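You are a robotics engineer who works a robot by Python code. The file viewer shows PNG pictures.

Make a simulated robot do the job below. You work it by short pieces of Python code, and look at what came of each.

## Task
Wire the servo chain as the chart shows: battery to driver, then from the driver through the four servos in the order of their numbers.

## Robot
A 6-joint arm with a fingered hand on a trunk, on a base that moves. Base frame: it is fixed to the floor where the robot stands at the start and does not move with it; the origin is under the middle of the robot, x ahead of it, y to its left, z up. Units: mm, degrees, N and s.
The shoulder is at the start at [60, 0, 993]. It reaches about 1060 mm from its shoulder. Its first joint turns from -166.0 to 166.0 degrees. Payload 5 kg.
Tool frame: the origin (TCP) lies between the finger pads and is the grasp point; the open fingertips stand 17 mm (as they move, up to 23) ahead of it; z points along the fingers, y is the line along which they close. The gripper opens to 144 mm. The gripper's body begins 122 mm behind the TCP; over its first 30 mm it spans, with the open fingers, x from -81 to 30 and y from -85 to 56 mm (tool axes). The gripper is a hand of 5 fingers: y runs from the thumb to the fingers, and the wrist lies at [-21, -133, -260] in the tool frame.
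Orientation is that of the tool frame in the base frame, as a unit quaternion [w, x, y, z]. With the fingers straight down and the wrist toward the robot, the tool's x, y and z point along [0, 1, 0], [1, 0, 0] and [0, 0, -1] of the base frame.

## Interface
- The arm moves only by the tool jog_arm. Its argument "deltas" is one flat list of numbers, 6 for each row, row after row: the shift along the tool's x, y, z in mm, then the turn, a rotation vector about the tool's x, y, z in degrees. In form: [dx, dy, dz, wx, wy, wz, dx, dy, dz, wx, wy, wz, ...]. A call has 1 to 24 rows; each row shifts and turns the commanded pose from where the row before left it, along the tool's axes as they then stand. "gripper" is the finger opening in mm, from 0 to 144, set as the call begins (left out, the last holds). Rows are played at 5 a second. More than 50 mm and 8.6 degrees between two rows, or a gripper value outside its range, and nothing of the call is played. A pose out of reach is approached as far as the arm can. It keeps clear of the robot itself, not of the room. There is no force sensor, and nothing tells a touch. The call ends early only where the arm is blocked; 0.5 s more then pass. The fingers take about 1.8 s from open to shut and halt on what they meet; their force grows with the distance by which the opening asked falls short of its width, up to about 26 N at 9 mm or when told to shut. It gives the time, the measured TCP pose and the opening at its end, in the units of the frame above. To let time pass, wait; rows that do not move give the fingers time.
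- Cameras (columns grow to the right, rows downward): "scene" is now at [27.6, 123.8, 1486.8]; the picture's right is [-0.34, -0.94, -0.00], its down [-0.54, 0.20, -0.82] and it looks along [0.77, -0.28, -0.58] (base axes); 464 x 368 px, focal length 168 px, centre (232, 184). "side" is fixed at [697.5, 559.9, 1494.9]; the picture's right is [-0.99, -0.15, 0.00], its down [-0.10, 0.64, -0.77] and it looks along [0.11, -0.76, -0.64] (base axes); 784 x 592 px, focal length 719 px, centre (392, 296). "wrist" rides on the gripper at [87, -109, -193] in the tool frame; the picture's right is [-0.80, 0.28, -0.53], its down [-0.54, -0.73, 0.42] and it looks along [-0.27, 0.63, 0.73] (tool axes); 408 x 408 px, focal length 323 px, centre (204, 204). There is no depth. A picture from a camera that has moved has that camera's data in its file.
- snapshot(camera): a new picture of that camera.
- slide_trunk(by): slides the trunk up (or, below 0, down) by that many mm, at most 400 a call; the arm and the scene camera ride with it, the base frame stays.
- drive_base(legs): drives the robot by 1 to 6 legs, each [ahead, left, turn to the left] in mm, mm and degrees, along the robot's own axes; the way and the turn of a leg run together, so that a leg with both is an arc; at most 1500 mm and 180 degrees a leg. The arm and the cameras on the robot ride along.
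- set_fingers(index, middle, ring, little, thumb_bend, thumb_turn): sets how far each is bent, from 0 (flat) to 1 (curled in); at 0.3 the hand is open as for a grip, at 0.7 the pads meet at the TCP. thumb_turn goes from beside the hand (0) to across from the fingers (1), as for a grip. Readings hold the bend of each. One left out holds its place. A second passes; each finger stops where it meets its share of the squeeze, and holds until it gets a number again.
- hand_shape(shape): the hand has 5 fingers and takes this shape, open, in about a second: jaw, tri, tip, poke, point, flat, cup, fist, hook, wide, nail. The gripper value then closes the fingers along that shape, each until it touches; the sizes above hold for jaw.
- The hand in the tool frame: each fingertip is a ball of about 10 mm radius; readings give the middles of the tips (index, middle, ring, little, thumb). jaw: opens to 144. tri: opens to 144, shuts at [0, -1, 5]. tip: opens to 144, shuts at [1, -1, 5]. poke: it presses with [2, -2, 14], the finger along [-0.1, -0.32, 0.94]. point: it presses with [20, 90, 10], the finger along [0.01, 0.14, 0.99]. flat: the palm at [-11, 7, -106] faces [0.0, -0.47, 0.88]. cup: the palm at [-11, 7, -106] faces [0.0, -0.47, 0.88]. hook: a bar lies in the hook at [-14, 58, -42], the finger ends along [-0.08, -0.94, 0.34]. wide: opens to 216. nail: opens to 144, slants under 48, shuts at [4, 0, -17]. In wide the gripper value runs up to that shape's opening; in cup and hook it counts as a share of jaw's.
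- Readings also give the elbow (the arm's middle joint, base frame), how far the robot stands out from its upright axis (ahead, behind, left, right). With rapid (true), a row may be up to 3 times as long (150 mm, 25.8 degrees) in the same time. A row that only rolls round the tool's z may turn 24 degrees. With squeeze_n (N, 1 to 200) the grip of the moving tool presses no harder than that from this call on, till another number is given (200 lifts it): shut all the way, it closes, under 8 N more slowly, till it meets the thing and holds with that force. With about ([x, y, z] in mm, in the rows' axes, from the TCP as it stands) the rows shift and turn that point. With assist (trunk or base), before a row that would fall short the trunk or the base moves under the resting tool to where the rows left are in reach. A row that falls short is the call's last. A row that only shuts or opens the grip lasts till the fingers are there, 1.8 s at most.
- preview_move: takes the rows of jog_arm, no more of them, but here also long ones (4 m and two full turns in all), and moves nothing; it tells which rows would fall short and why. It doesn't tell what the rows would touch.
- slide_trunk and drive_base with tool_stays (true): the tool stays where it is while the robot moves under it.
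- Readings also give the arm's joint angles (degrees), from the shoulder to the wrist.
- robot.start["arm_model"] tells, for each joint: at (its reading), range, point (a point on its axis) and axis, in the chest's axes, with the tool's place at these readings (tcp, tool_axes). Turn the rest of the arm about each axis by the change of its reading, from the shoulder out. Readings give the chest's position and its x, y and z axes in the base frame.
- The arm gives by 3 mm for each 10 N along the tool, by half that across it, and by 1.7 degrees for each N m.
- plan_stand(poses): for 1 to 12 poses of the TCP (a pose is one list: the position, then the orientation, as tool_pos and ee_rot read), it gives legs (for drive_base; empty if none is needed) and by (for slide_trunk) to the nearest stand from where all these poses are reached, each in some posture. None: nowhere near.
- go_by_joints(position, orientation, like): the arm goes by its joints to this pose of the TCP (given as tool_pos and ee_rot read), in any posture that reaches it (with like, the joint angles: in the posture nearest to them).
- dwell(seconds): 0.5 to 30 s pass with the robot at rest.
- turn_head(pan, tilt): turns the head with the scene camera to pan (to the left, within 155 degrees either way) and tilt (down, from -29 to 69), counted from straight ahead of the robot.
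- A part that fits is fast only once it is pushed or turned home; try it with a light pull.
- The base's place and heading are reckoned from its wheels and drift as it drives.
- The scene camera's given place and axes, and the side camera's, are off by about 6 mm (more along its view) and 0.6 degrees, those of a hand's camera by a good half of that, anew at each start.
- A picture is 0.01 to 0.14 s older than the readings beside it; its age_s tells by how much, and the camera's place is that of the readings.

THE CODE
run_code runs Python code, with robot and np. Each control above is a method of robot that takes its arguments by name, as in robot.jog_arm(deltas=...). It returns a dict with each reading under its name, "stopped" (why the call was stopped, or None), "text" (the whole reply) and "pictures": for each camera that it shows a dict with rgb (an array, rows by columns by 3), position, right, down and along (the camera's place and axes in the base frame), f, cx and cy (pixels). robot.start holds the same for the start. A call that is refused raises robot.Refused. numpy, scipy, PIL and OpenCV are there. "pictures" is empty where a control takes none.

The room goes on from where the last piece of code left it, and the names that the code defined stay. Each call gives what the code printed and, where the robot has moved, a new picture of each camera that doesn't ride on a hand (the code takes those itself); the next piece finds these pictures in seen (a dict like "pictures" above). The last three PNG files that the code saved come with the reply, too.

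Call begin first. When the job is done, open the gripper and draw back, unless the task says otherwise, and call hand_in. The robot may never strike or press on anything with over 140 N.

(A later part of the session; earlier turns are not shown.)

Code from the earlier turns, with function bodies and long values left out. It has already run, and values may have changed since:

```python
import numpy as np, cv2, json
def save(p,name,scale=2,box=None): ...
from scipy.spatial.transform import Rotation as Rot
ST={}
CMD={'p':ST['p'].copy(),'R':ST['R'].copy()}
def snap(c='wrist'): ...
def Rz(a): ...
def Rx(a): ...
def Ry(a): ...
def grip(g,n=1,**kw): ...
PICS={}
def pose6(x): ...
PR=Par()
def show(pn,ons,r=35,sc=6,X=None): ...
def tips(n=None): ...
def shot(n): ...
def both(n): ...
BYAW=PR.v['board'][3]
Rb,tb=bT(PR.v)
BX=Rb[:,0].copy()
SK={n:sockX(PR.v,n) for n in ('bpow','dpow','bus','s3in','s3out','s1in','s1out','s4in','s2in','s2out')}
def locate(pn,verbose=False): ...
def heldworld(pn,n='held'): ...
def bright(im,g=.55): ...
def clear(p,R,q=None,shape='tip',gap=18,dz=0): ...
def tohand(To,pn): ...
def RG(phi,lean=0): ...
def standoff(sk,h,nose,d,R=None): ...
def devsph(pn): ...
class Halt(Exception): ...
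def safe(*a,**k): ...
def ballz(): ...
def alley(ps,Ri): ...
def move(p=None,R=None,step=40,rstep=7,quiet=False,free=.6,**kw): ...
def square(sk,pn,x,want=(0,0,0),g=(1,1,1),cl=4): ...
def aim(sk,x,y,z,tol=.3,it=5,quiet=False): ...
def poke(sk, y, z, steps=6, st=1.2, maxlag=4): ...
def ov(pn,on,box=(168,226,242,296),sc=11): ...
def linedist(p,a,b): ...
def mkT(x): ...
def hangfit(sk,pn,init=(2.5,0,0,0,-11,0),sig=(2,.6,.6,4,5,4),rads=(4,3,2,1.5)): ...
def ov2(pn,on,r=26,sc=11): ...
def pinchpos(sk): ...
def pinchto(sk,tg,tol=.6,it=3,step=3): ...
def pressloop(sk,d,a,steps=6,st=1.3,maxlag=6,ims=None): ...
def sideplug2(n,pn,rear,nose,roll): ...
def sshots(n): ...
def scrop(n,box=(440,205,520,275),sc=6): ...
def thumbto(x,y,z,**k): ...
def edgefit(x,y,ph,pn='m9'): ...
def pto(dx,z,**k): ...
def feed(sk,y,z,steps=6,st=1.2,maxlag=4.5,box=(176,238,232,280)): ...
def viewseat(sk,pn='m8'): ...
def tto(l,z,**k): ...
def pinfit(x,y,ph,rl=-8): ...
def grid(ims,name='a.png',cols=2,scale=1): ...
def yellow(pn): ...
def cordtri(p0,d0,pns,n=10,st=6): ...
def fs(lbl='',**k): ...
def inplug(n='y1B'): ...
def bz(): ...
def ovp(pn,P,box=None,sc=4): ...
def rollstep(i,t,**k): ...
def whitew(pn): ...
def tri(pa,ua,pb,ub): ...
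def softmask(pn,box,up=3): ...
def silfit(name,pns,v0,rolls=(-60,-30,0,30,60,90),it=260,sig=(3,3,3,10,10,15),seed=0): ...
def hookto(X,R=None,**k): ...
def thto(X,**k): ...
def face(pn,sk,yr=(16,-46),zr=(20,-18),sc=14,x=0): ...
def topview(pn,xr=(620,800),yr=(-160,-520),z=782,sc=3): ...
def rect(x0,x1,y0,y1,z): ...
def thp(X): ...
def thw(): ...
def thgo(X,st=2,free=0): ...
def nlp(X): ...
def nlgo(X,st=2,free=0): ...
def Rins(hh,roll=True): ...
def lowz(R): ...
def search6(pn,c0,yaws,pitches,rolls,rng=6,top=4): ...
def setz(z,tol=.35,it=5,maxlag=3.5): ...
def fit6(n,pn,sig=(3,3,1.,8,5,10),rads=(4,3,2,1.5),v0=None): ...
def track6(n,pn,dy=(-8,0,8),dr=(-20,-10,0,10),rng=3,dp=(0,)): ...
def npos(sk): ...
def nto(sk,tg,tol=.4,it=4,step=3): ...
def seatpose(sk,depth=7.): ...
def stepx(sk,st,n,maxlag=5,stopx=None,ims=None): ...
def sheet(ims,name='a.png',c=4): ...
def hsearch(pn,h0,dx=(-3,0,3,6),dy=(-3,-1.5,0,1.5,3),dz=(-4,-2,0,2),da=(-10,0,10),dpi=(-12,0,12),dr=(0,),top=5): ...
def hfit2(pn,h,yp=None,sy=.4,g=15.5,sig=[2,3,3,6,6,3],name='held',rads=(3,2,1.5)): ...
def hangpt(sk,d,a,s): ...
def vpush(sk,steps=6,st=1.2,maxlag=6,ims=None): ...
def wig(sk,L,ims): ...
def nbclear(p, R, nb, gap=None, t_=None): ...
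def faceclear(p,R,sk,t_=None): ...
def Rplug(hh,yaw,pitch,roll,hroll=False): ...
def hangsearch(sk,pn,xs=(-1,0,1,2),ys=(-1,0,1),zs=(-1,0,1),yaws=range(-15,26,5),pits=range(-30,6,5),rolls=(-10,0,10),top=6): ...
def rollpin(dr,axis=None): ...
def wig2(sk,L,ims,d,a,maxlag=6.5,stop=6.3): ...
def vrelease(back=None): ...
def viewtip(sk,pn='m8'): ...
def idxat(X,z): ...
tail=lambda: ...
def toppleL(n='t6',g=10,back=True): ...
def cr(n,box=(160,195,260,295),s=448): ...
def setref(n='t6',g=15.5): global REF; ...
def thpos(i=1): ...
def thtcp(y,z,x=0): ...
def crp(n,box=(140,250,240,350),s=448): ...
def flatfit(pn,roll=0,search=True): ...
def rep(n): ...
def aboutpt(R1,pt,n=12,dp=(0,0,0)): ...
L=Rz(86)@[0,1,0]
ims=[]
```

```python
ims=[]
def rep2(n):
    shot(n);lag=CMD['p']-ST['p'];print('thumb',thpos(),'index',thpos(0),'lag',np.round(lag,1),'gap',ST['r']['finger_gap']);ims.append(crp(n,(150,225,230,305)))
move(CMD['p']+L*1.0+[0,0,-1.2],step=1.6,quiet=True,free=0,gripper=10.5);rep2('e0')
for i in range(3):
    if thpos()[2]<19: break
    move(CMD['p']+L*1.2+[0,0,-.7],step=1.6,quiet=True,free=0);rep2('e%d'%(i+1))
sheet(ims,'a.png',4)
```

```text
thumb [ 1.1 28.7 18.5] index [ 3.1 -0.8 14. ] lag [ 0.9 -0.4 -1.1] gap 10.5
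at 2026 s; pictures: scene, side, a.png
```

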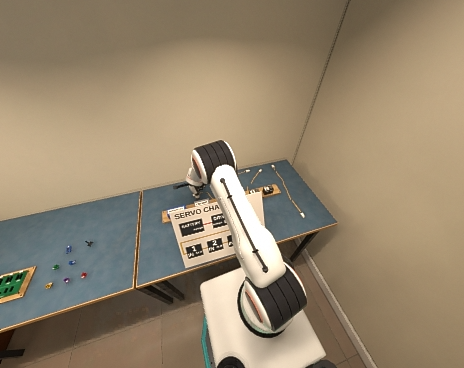

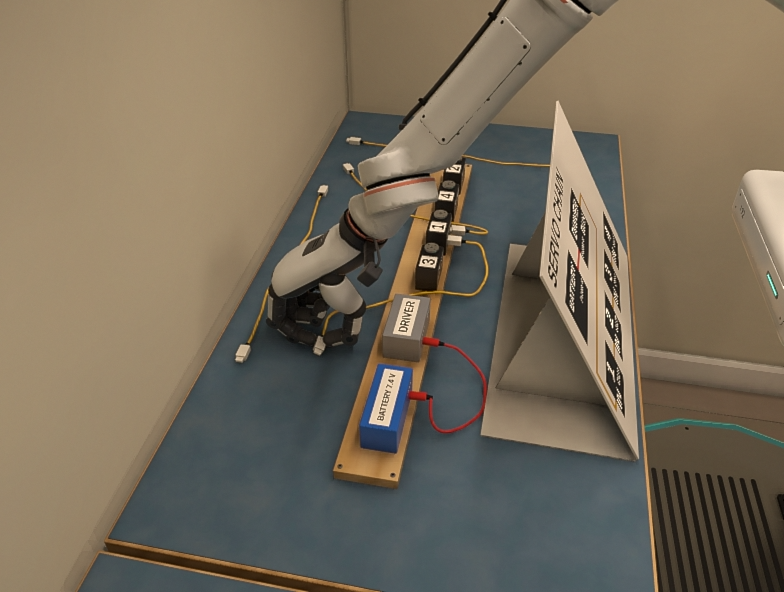

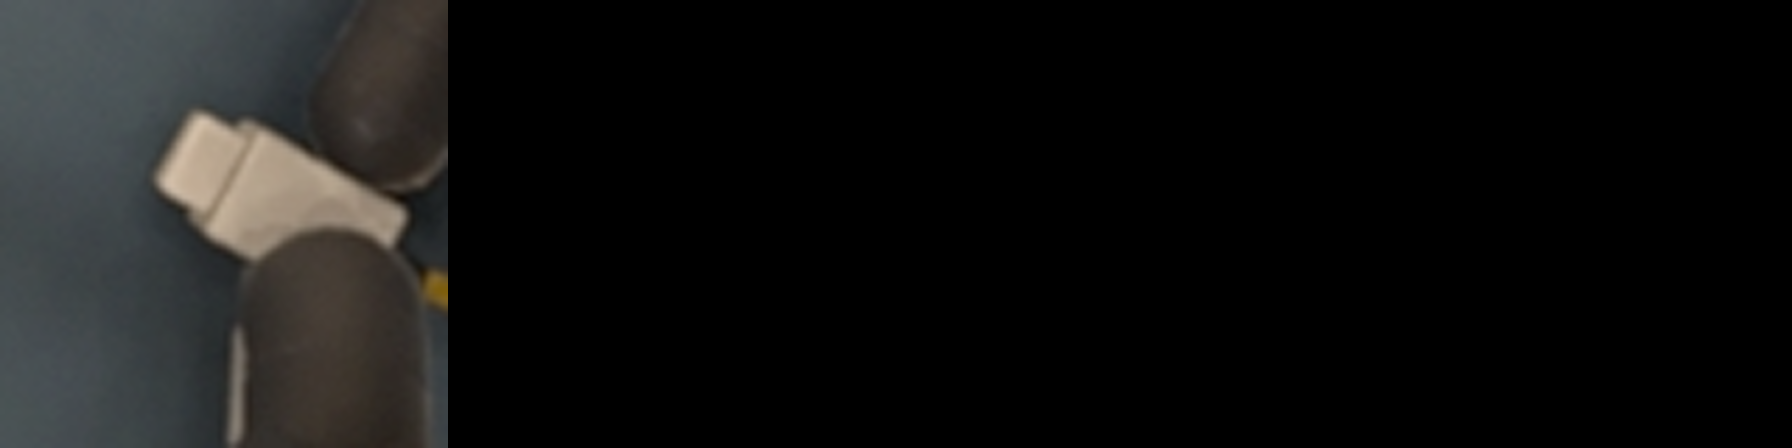

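```python
ims=[]
def tiltfit(pn,roll,dy=0):
    v=PR.v['t6'].copy();v[:3]+=L*dy
    vv=fit6('t6',pn,v0=[v[0],v[1],784.4,v[3],0,roll],sig=(3,3,1.5,8,3,10),rads=(4,3,2,1.5))
    Rp,tp=pose6(vv);out=[]
    for q in ([-15.5,7.1,4.4],[-15.5,7.1,-4.4],[-15.5,-7.1,-4.4],[-15.5,-7.1,4.4]):
        X=tp+Rp@q-REF['C'];out.append(np.round([X@REF['lf'],X[2]],1).tolist())
    print('  plug',np.round(vv,1),'ABCD',out,'inhand',np.round(tohand((Rp,tp),pn),1))
    return cv2.resize(bright(show(pn,['t6'],45,5),.8),(448,448))
shot('e1')
for ro in (-10,-25):
    PR.v['t6']=np.array([907.5,-147.2,785,87.7,0,0.]);ims.append(tiltfit('e1',ro))
sheet(ims,'a.png',2)
```

```text
plug [ 908.7 -148.3  785.    88.2    4.   -11.8] ABCD [[20.2, 8.9], [18.4, 0.3], [4.6, 3.2], [6.4, 11.8]] inhand [ 19.1  -1.5   7.4   1.8   4.  -17.7]
  plug [ 908.8 -147.8  786.    91.5    3.8  -24.2] ABCD [[19.7, 8.2], [16.0, 0.2], [3.3, 6.0], [6.9, 14.0]] inhand [ 19.6  -1.5   8.4   5.1   4.2 -30.1]
at 2027 s; pictures: a.png
```

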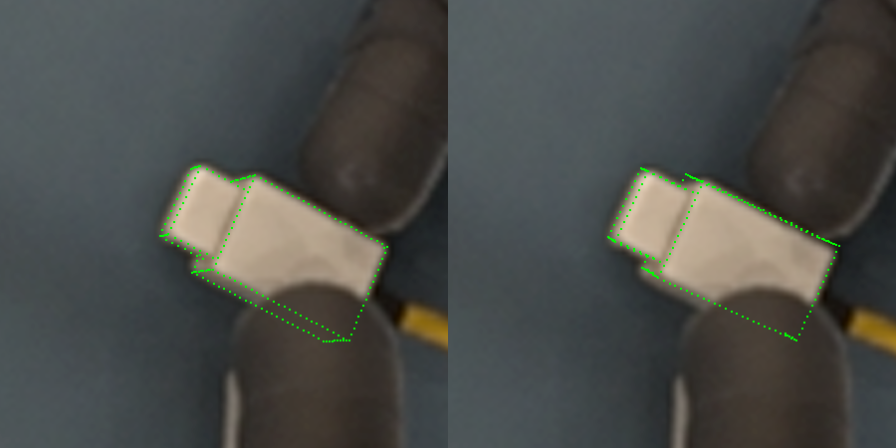

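```python
ims=[]
aboutpt(RG(86)@Rx(3.5),np.array([4,14,-16.]),7,dp=[0,0,-1.3]-L*1.5);rep2('e0')
aboutpt(RG(85)@Rx(1),np.array([4,14,-16.]),9,dp=[0,0,-1.5]);rep2('e1');print(ballz())
PR.v['t6']=np.array([908.7,-148.3,785,87.7,0,0.]);ims.append(tiltfit('e1',0))
sheet(ims,'a.png',3)
```

```text
thumb [ 0.4 29.9 14.8] index [ 3.6 -3.8 10.1] lag [-0.  -0.   0.5] gap 10.5
thumb [-0.5 29.6 13.1] index [ 1.8 -4.8 10.7] lag [-0.3  1.4 -0.6] gap 11.8
792.2148473283587
  plug [ 910.8 -148.3  784.4   87.9    2.5   -8.1] ABCD [[18.0, 8.4], [16.7, -0.3], [2.7, 1.8], [4.0, 10.5]] inhand [18.7 -1.6  9.5  2.5  2.3 -9.5]
at 2031 s; pictures: scene, side, a.png
```

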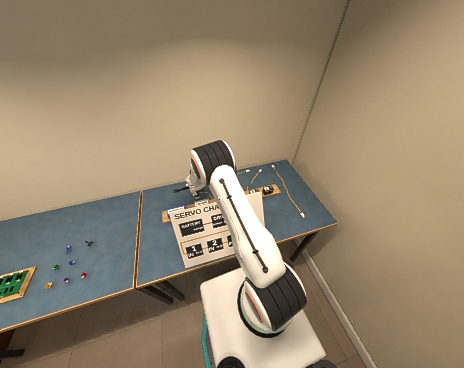

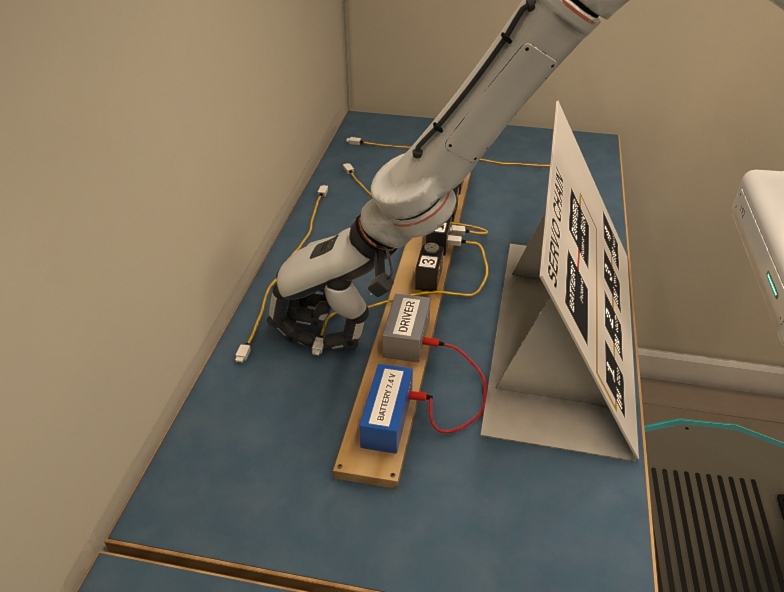

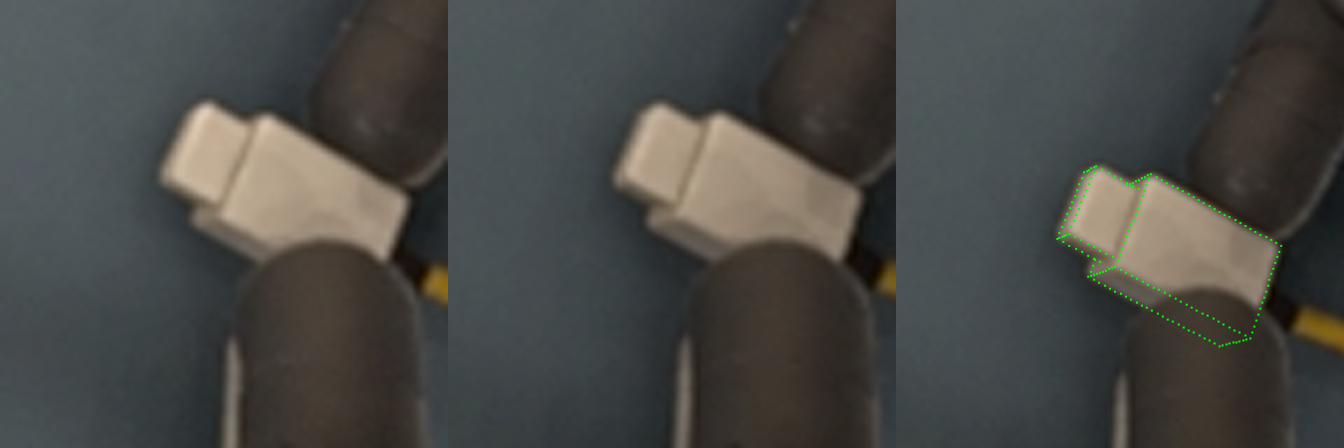

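```python
ims=[]
aboutpt(RG(83)@Rx(-.5),np.array([4,14,-16.]),8,dp=[0,0,-1.5]);rep2('e0');print(ballz())
r=grip(0,n=1,squeeze_n=6);r=grip(0,n=4);rep2('e1');print(ballz(),tips().tolist())
ims.append(tiltfit('e1',-4));h0=tohand(pose6(PR.v['t6']),'e1')
move(CMD['p']+[0,0,12],step=3,quiet=True,free=0);shot('g1');ims.append(cv2.resize(hfit2('g1',h0,-.5,sig=[1,1,1.5,3,3,5]),(448,448)))
sheet(ims,'a.png',4)
```

```text
thumb [-0.1 27.6 12.5] index [ 1.5 -4.9 10.8] lag [-0.5  1.6 -2.1] gap 10.8
791.7761440896902
thumb [ 1.2 28.7 12.3] index [ 3.8 -3.1 10.3] lag [ 0.5  0.2 -1.8] gap 10.9
791.4787837424019 [[5.2, 15.6, -16.1], [2.5, -16.2, -18.3]]
  plug [ 912.  -146.6  784.7   86.8    2.2   -7.9] ABCD [[17.4, 8.7], [16.2, -0.0], [2.1, 1.9], [3.4, 10.6]] inhand [19.  -1.6 10.5  3.7  1.9 -7.4]
  held@ g1 [19.7, -0.3, 11.8, 3.2, 2.4, -7.3] +- [0.2, 0.3, 0.6, 0.8, 1.0, 1.2] gap 10.4
at 2036 s; pictures: scene, side, a.png
```

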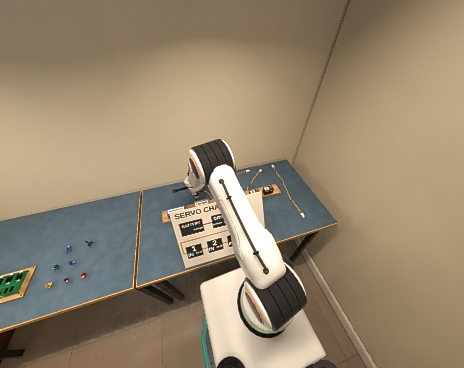

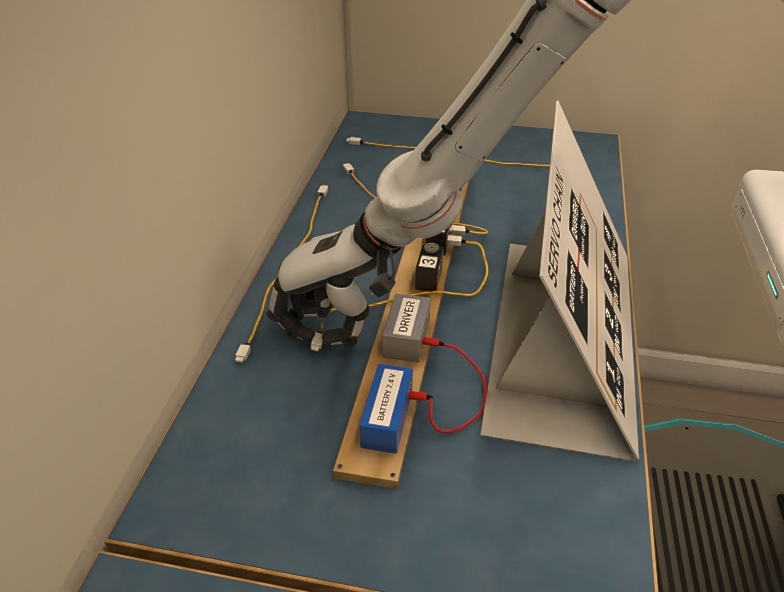

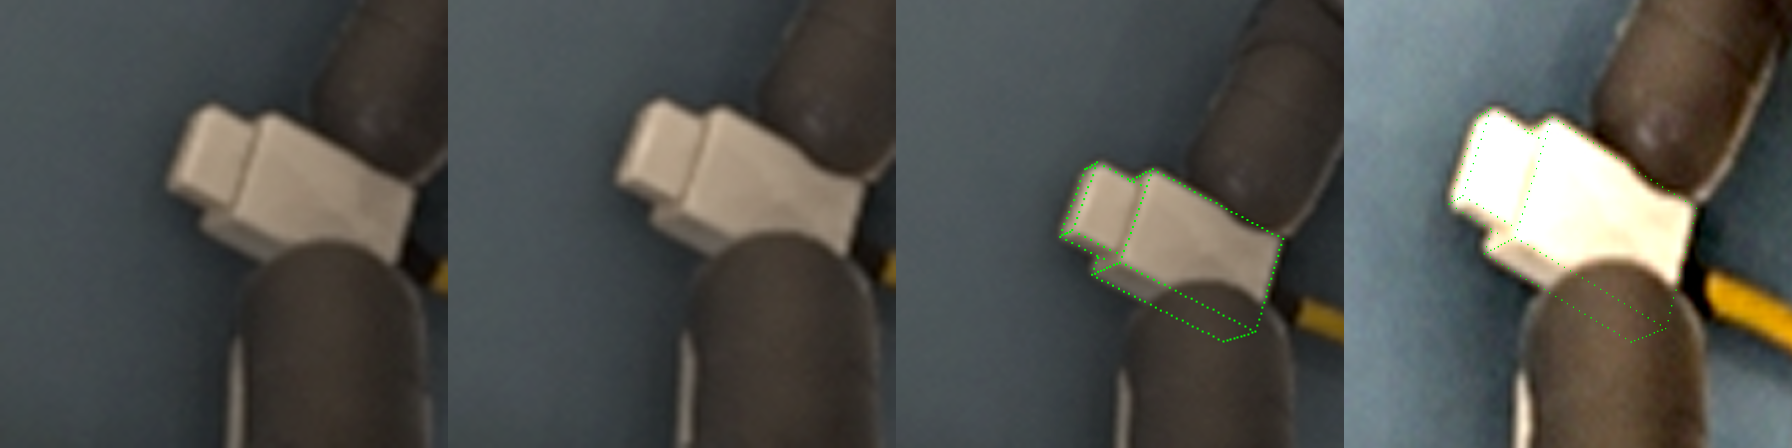

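```python
hh=PR.v['held'].copy();grip(0,n=2,squeeze_n=9)
Ri=RG(BYAW-hh[3]*.7)@Rx(6);ps=standoff('bus',hh,7,14,Ri);print(ps,alley(ps,Ri)[0][0])
def sv(box=(270,170,560,470),s=2):
    Q=snap('side');return cv2.resize(Q['rgb'][box[1]:box[3],box[0]:box[2]],None,fx=s,fy=s,interpolation=cv2.INTER_CUBIC)
ims=[]
safe([(CMD['p']+[0,-8,50],RG(70))],cl=4,step=10,rstep=3);ims.append(sv())
safe([(np.array([900,-200,890.]),RG(35,6))],cl=6,step=12,rstep=4);ims.append(sv())
safe([(np.array([840,-225,915.]),RG(8,10)@Rx(3))],cl=6,step=12,rstep=4);ims.append(sv())
shot('g2');hfit2('g2',hh,-.5,sig=[1,1,1.5,3,3,3])
sheet(ims,'a.png',3)
```

```text
[ 717.5 -195.7  805.6] [ 729.5 -195.7  890.6]
at [ 908.4 -171.9  833.3] err [-0.1  1.7 -1. ] [-0.  -0.2  0. ] gap 9.9 J [-12.6, 46.3, 0.0, 95.2, -79.4, 22.6, 93.8]
at [ 899.9 -201.2  890.6] err [-0.1 -1.2  0.6] [ 0.1  0.2 -0.3] gap 10.0 J [-16.7, 48.7, 0.0, 80.0, -64.3, 63.7, 82.0]
at [ 840.6 -225.   915.4] err [0.6 0.  0.4] [ 0.  -0.1  0.1] gap 10.0 J [-15.0, 48.3, 0.0, 76.1, -59.5, 86.9, 83.7]
  held@ g2 [19.8, -0.4, 11.8, 1.4, 3.4, -5.7] +- [0.2, 0.4, 0.6, 0.9, 1.3, 1.8] gap 10.0
at 2042 s; pictures: scene, side, a.png
```

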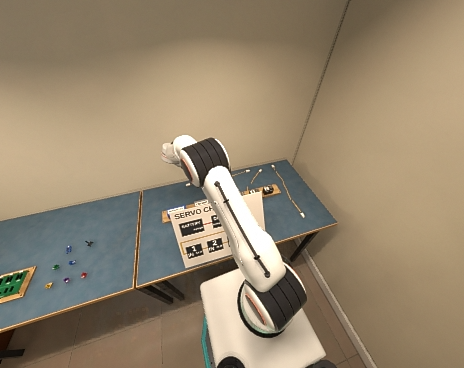

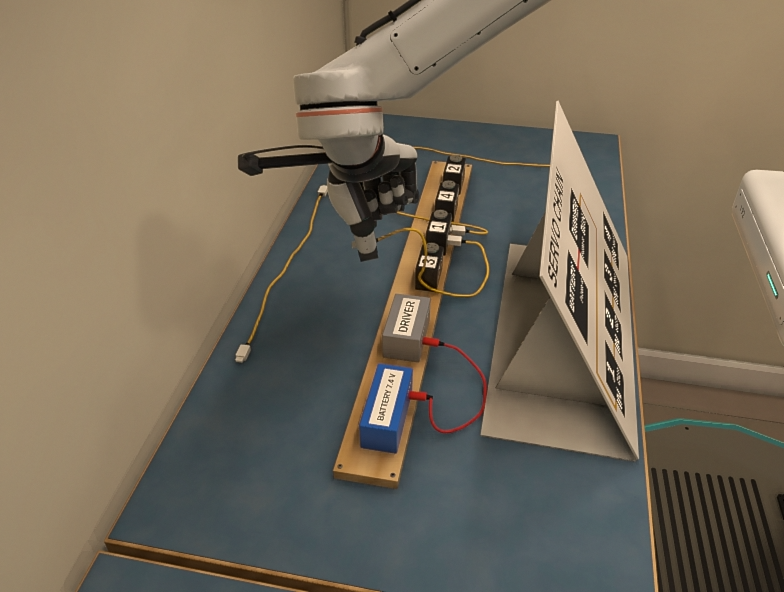

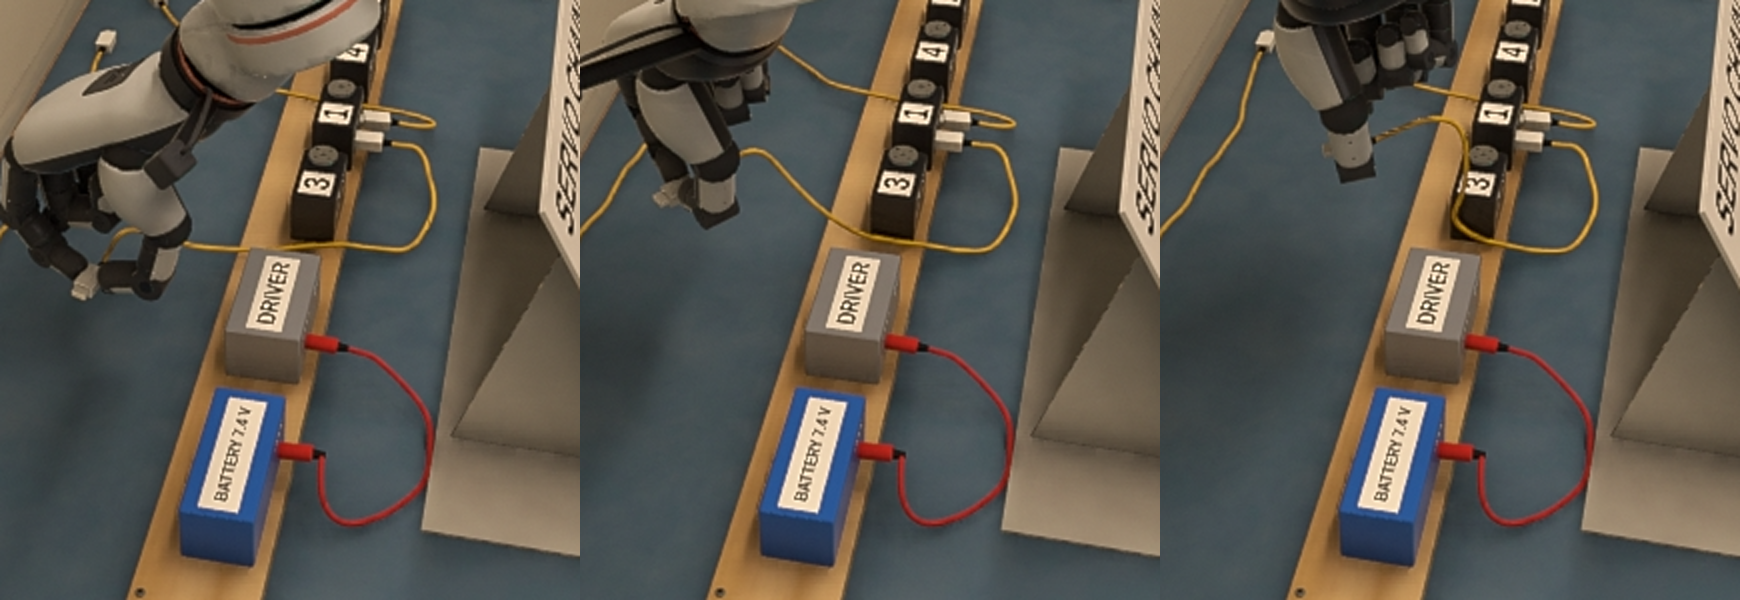

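```python
hh=PR.v['held'].copy();Ri=RG(BYAW-hh[3]*.7)@Rx(5.5);ps=standoff('bus',hh,7,14,Ri);al=alley(ps,Ri)
ims=[];B2=(290,90,580,440)
safe([(np.array([800,-210,985.]),al[0][1])],cl=6,step=12,rstep=4);ims.append(sv(B2))
safe([(np.array([765,-200,1020.]),al[0][1])],cl=6,step=12,rstep=4);ims.append(sv(B2))
safe([(np.array([745,-198,970.]),al[0][1])],cl=6,step=12,rstep=4);ims.append(sv(B2))
sheet(ims,'a.png',3)
```

```text
at [ 798.9 -210.9  985.4] err [-1.1 -0.9  0.4] [-0.2  0.1  0. ] gap 8.6 J [-15.1, 41.2, 0.0, 77.0, -57.9, 101.2, 81.4]
at [ 765.5 -199.6 1019.2] err [ 0.5  0.4 -0.8] [-0.3  0.1  0. ] gap 8.6 J [-16.9, 34.1, 0.0, 83.5, -58.0, 102.9, 81.7]
at [ 745.  -197.1  970.2] err [0.  0.9 0.2] [ 0.2 -0.1 -0. ] gap 8.6 J [-17.5, 34.8, 0.0, 89.9, -54.0, 94.3, 89.0]
at 2048 s; pictures: scene, side, a.png
```

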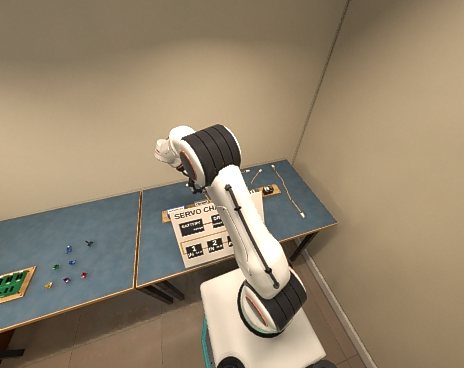

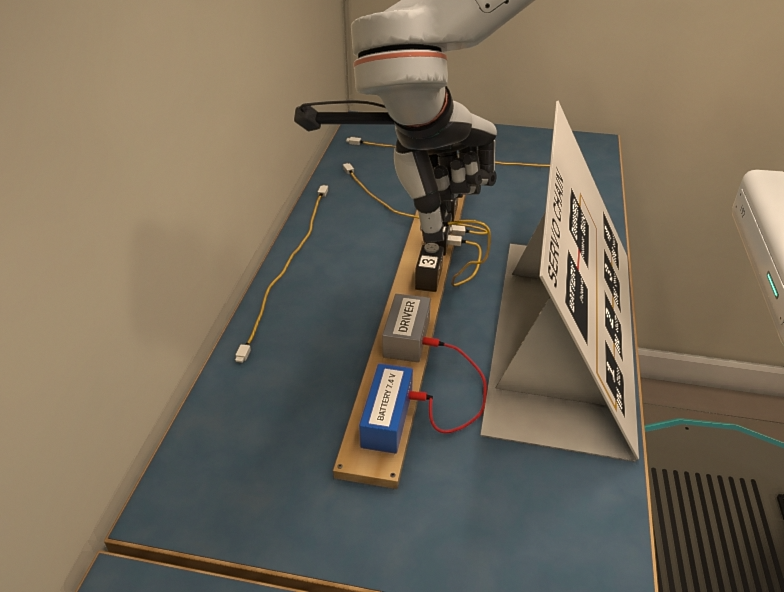

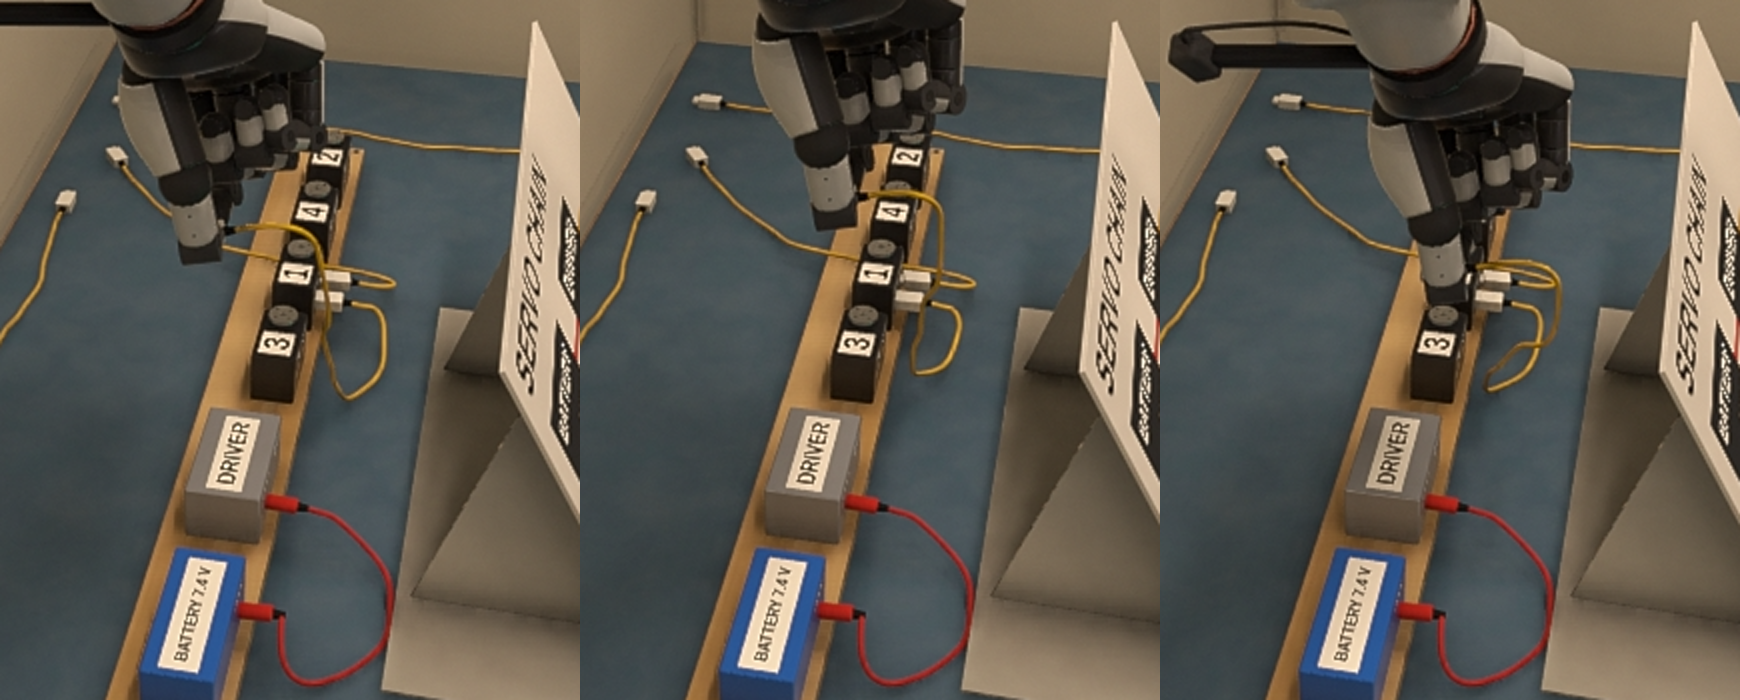

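```python
shot('g2');im=hfit2('g2',hh,-.5,sig=[1,1,1.5,3,3,3]);ims=[cv2.resize(im,(580,700))]
safe([(np.array([730,-196,930.]),al[0][1])],cl=6,step=8,rstep=4);ims.append(sv(B2))
safe([al[0]],cl=5,step=8,rstep=4);ims.append(sv(B2))
sheet(ims,'a.png',3);shot('g3');save(bright(PICS['g3']['rgb'],.8),'b.png',2)
```

```text
held@ g2 [19.7, -0.3, 10.5, 0.7, 3.4, -6.7] +- [0.3, 0.4, 0.6, 1.2, 1.4, 2.1] gap 8.6
at [ 729.7 -195.4  930. ] err [-0.3  0.6  0. ] [ 0.2 -0.1 -0. ] gap 8.3 J [-18.1, 36.2, 0.0, 94.0, -51.9, 88.1, 94.4]
at [ 729.3 -196.9  891.2] err [-0.1 -0.9  0.5] [ 0.2 -0.1 -0. ] gap 8.3 J [-18.0, 40.0, 0.0, 94.2, -50.7, 83.6, 97.9]
at 2051 s; pictures: scene, side, a.png, b.png
```

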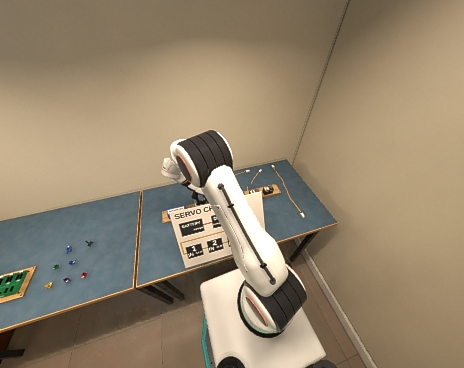

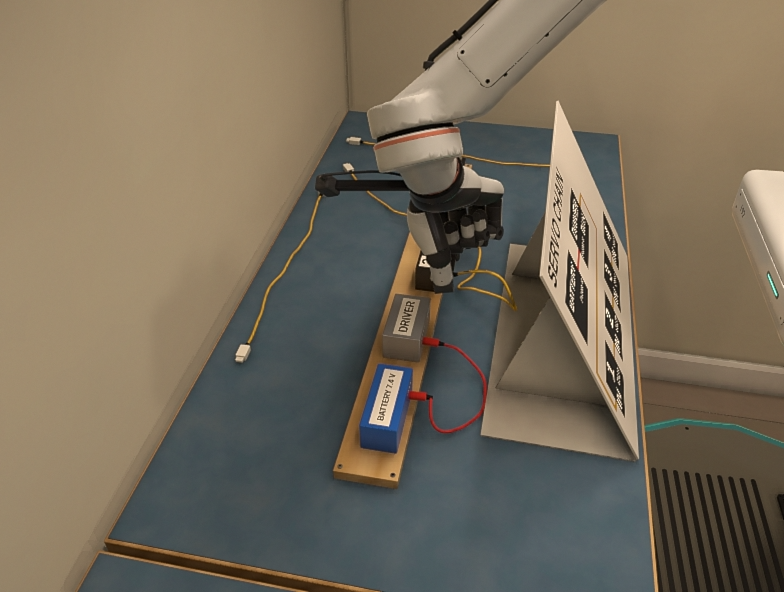

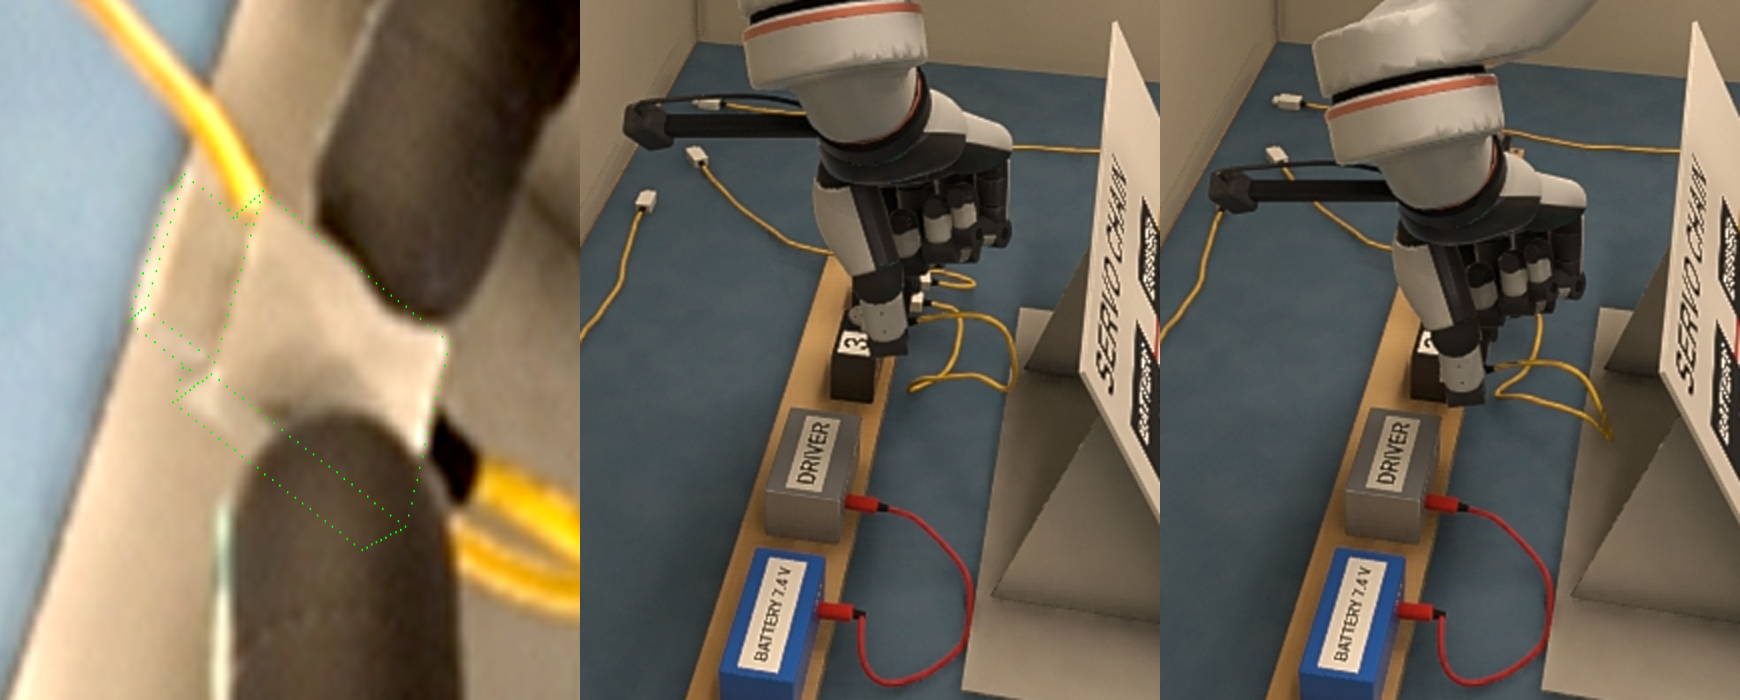

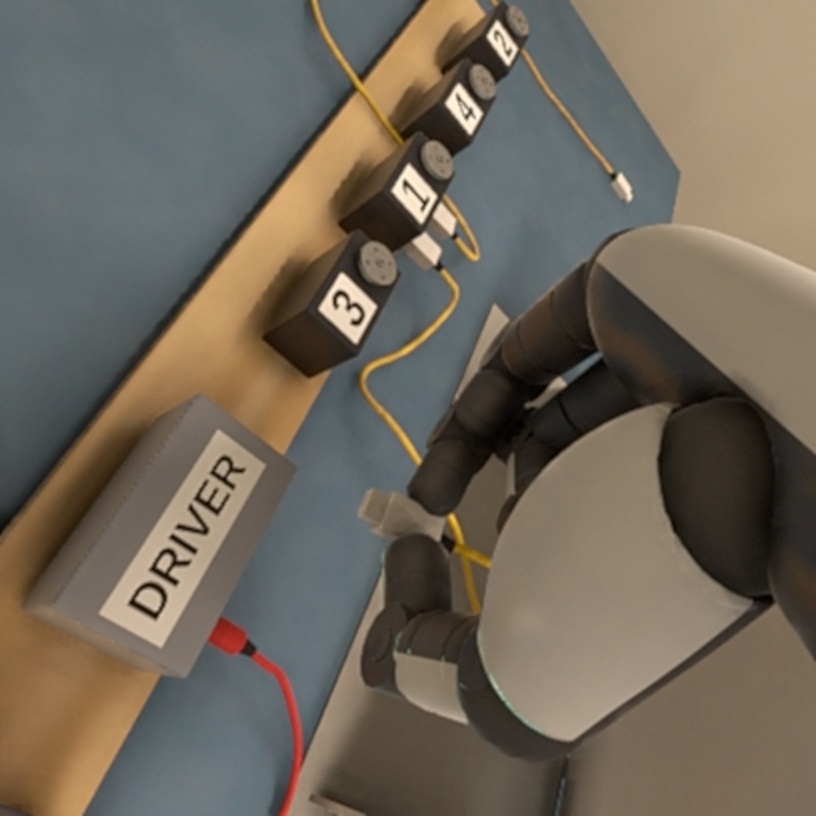

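```python
hh=PR.v['held'].copy();Ri=RG(BYAW-hh[3]*.7)@Rx(5.5);ps=standoff('bus',hh,7,12,Ri);al=alley(ps,Ri)
safe(al[1:],cl=3,step=8,rstep=3)
both('m5');locate('m5');devsph('m5');im=hfit2('m5',hh,-.5,sig=[1,1,1.5,3,1.5,2.5])
R_,t_=heldworld('m5');print('plug angles vs board',np.round(Rot.from_matrix(Rb.T@R_).as_euler('ZYX',degrees=True),1),'tip',np.round(Rb.T@(t_+R_[:,0]*7-SK['bus']),1))
sheet([im],'a.png',1);save(bright(PICS['m5']['rgb'],.8),'b.png',2)
```

```text
at [ 717.9 -195.4  807.1] err [-1.5  1.2  0.1] [0.1 0.2 0.3] gap 8.7 J [-20.7, 42.8, 0.0, 105.4, -53.3, 61.1, 125.9]
  held@ m5 [20.2, -0.5, 11.2, 0.9, 3.7, -5.0] +- [0.2, 0.3, 0.6, 0.9, 1.0, 1.7] gap 8.7
plug angles vs board [1.  3.9 0.8] tip [-12.9   2.    0.5]
at 2054 s; pictures: scene, side, a.png, b.png
```

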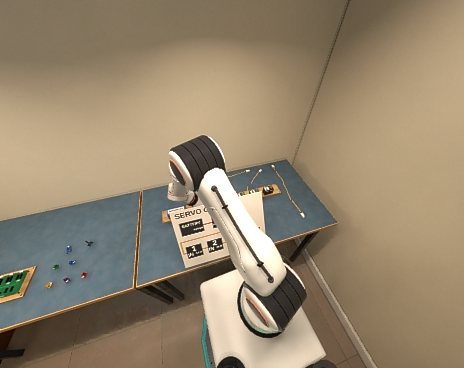

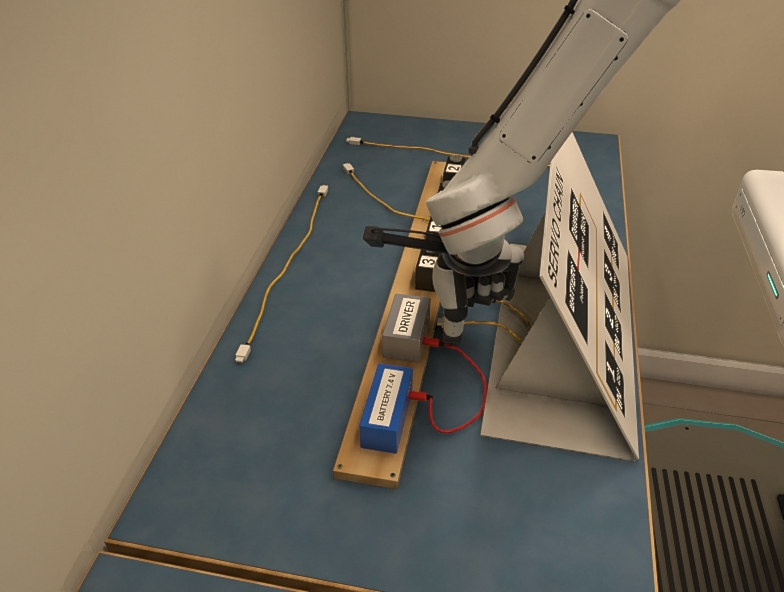

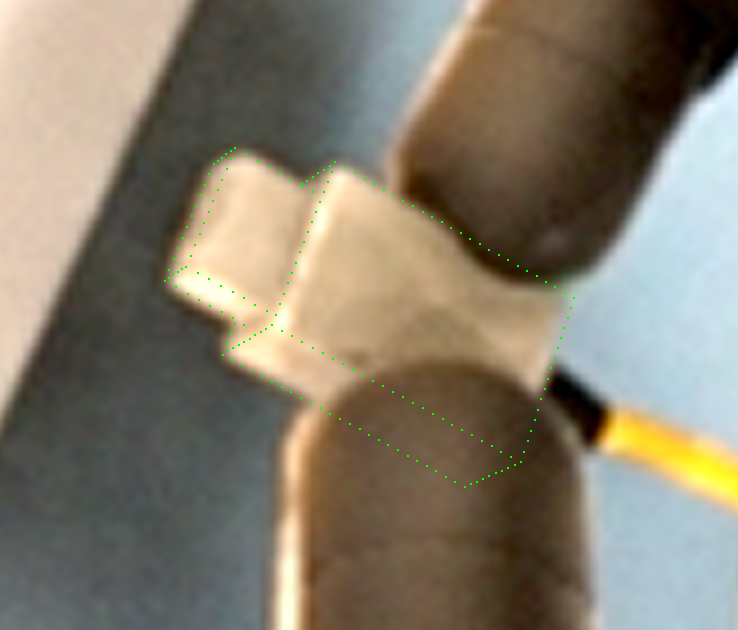

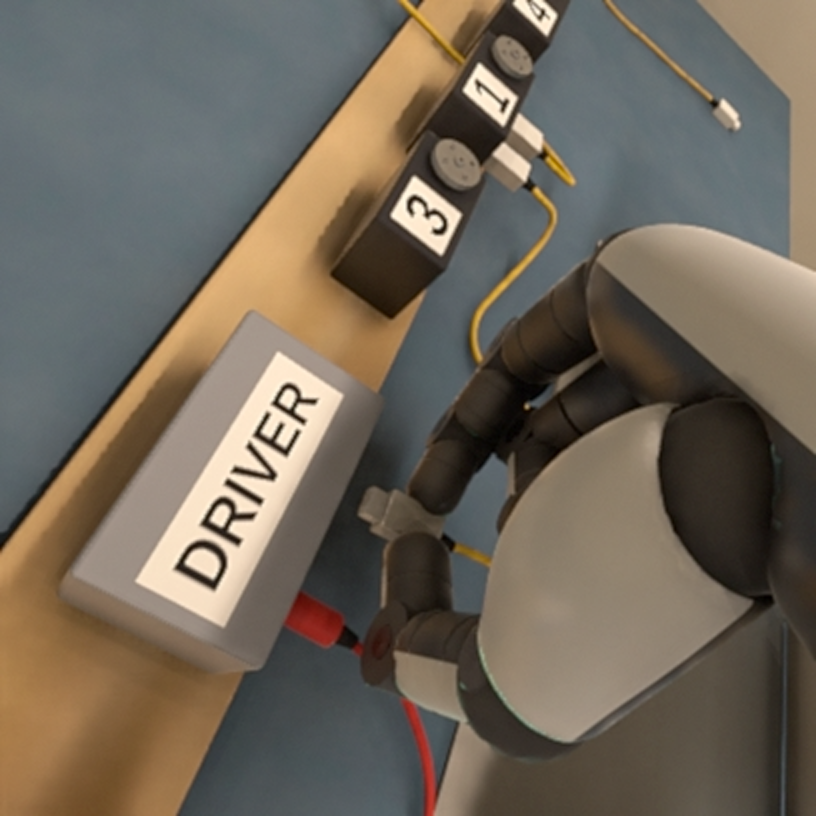

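```python
print(clear(CMD['p'],CMD['R'],None,'nail',9))
for lean in (-1,-2,-3): print(lean,clear(CMD['p']+BX*5,Rb@Ry(lean)@Rb.T@CMD['R'],None,'nail',9))
try:
    square('bus','m5',-7,want=(0,1.7,0),cl=3)
except Halt as e: print('halt',e)
aim('bus',-7,0,.3);aim('bus',-3.5,0,.3)
shot('m6');locate('m6');im=hfit2('m6',PR.v['held'].copy(),-.5,sig=[1,1,1.,3,1.5,2])
R_,t_=heldworld('m6');print('plug angles vs board',np.round(Rot.from_matrix(Rb.T@R_).as_euler('ZYX',degrees=True),1),'tip',np.round(Rb.T@(t_+R_[:,0]*7-SK['bus']),1))
sheet([im],'a.png',1)
```

```text
{'chart': 26, 'dev': 22, 'table': 33, 'wall': 216, 'rwall': 621}
-1 {'chart': 26, 'dev': 18, 'table': 33, 'wall': 215, 'rwall': 621}
-2 {'chart': 21, 'dev': 18, 'table': 33, 'wall': 219, 'rwall': 621}
-3 {'chart': 17, 'dev': 19, 'table': 33, 'wall': 222, 'rwall': 621}
  square {'chart': 22, 'dev': 16, 'table': 31, 'wall': 216, 'rwall': 620}
aim [-6.6  0.3  0.3] tries 1 lag [ 0.4  0.3 -0.3]
aim [-3.3 -0.1  1. ] tries 5 lag [ 1.3  0.  -0. ]
  held@ m6 [20.1, -0.1, 11.1, 1.9, 4.1, -5.1] +- [0.3, 0.3, 0.5, 0.9, 1.0, 1.3] gap 8.3
plug angles vs board [ 1.   1.7 -0.3] tip [-3.3  0.5  0.9]
at 2058 s; pictures: scene, side, a.png
```

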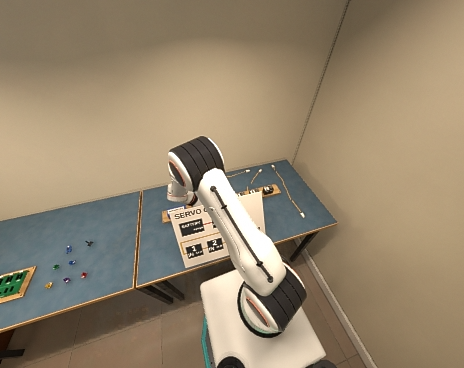

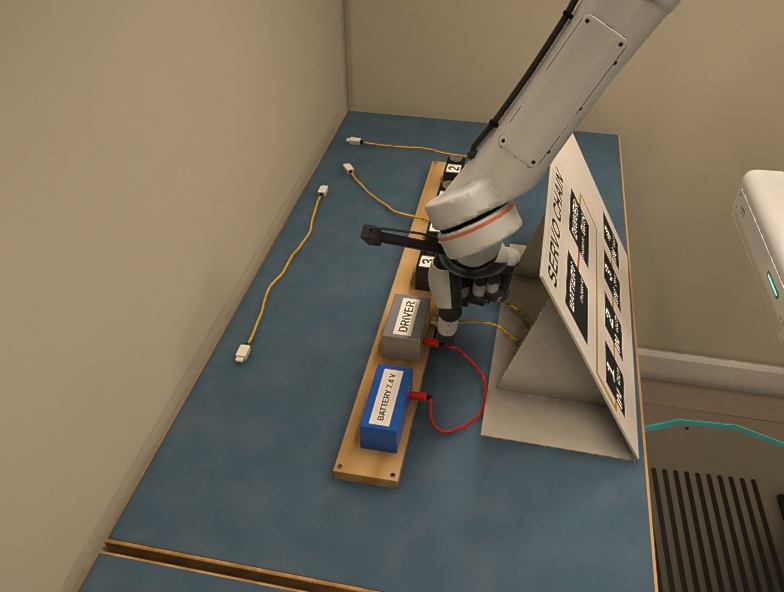

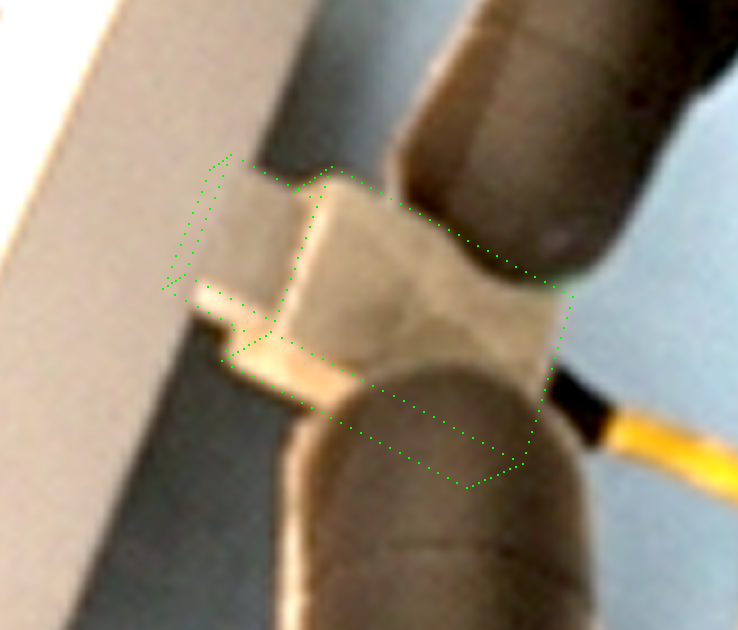

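```python
aim('bus',-1.5,0,.3,tol=.35)
ims=[];stepx('bus',1.1,6,maxlag=2.6,ims=ims)
sheet(ims,'a.png',3)
```

```text
aim [-1.  -0.1  0.3] tries 3 lag [ 0.1 -0.6 -0.5]
k347 pinch [-24.9   0.9   6.7] tip [-1.   0.1  0.7] lag [-0.8 -0.5 -0.1] gap 8.3
k348 pinch [-24.    0.6   6.8] tip [-0.2 -0.2  0.8] lag [-0.6  1.1  1.3] gap 8.3
k349 pinch [-23.4   0.4   7. ] tip [ 0.4 -0.4  1. ] lag [-1.1  0.8  1.4] gap 8.3
k350 pinch [-22.2   0.6   7. ] tip [ 1.6 -0.2  1. ] lag [-0.2  0.1 -0.6] gap 8.3
k351 pinch [-21.2   0.3   7.2] tip [ 2.6 -0.5  1.2] lag [-1.2 -1.3  0.4] gap 8.3
k352 pinch [-21.1   0.8   6.6] tip [2.7 0.  0.7] lag [-2.3 -0.8 -0. ] gap 8.4
at 2063 s; pictures: scene, side, a.png
```

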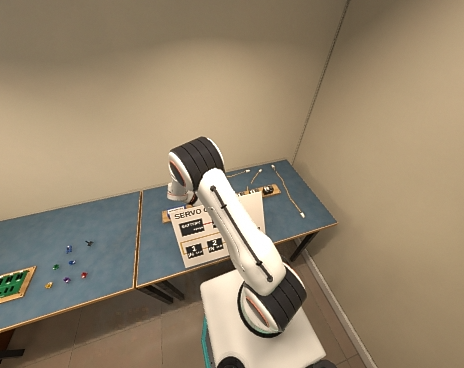

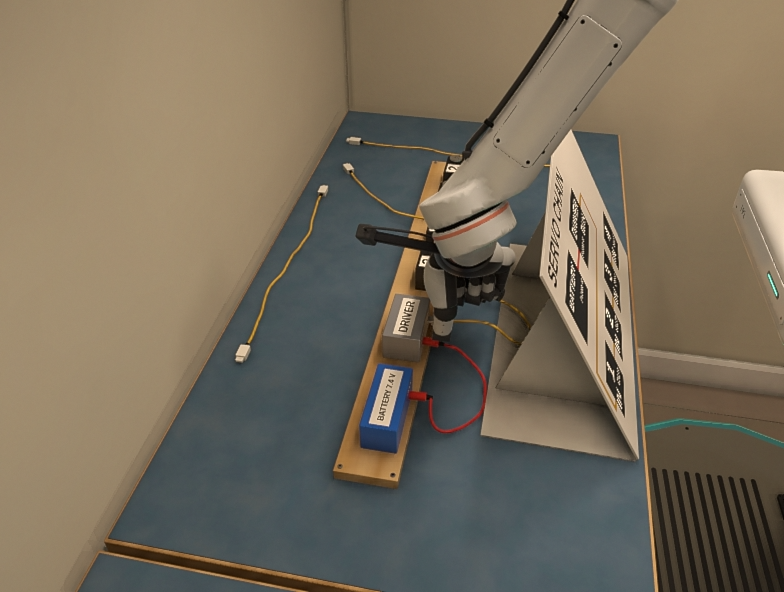

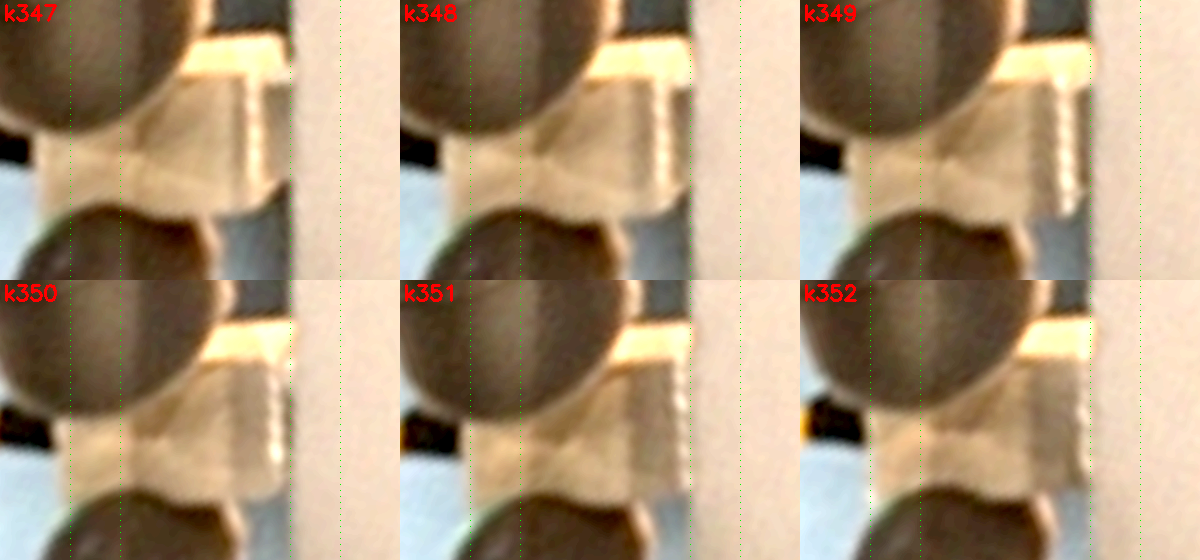

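```python
grip(0,n=2,squeeze_n=14);ims=[]
stepx('bus',1.3,7,maxlag=5.3,stopx=8.5,ims=ims)
sheet(ims,'a.png',4)
```

```text
k353 pinch [-20.5   0.7   7.3] tip [ 3.3 -0.1  1.3] lag [-2.7 -0.1  0.1] gap 8.3
k354 pinch [-20.3   0.9   6.9] tip [3.5 0.1 1. ] lag [-3.2 -0.4  0.2] gap 8.4
k355 pinch [-19.9   0.9   7.1] tip [3.9 0.1 1.1] lag [-4.2 -0.5  0.6] gap 8.4
k356 pinch [-19.2   0.8   7.3] tip [ 4.6 -0.1  1.4] lag [-4.5  0.4  1.1] gap 8.3
k357 pinch [-17.4   0.5   7.6] tip [ 6.5 -0.4  1.7] lag [-4.4  0.4  1.1] gap 8.5
k358 pinch [-16.5   0.3   7.6] tip [ 7.3 -0.5  1.6] lag [-5.3 -0.8  0.3] gap 8.5
at 2067 s; pictures: scene, side, a.png
```

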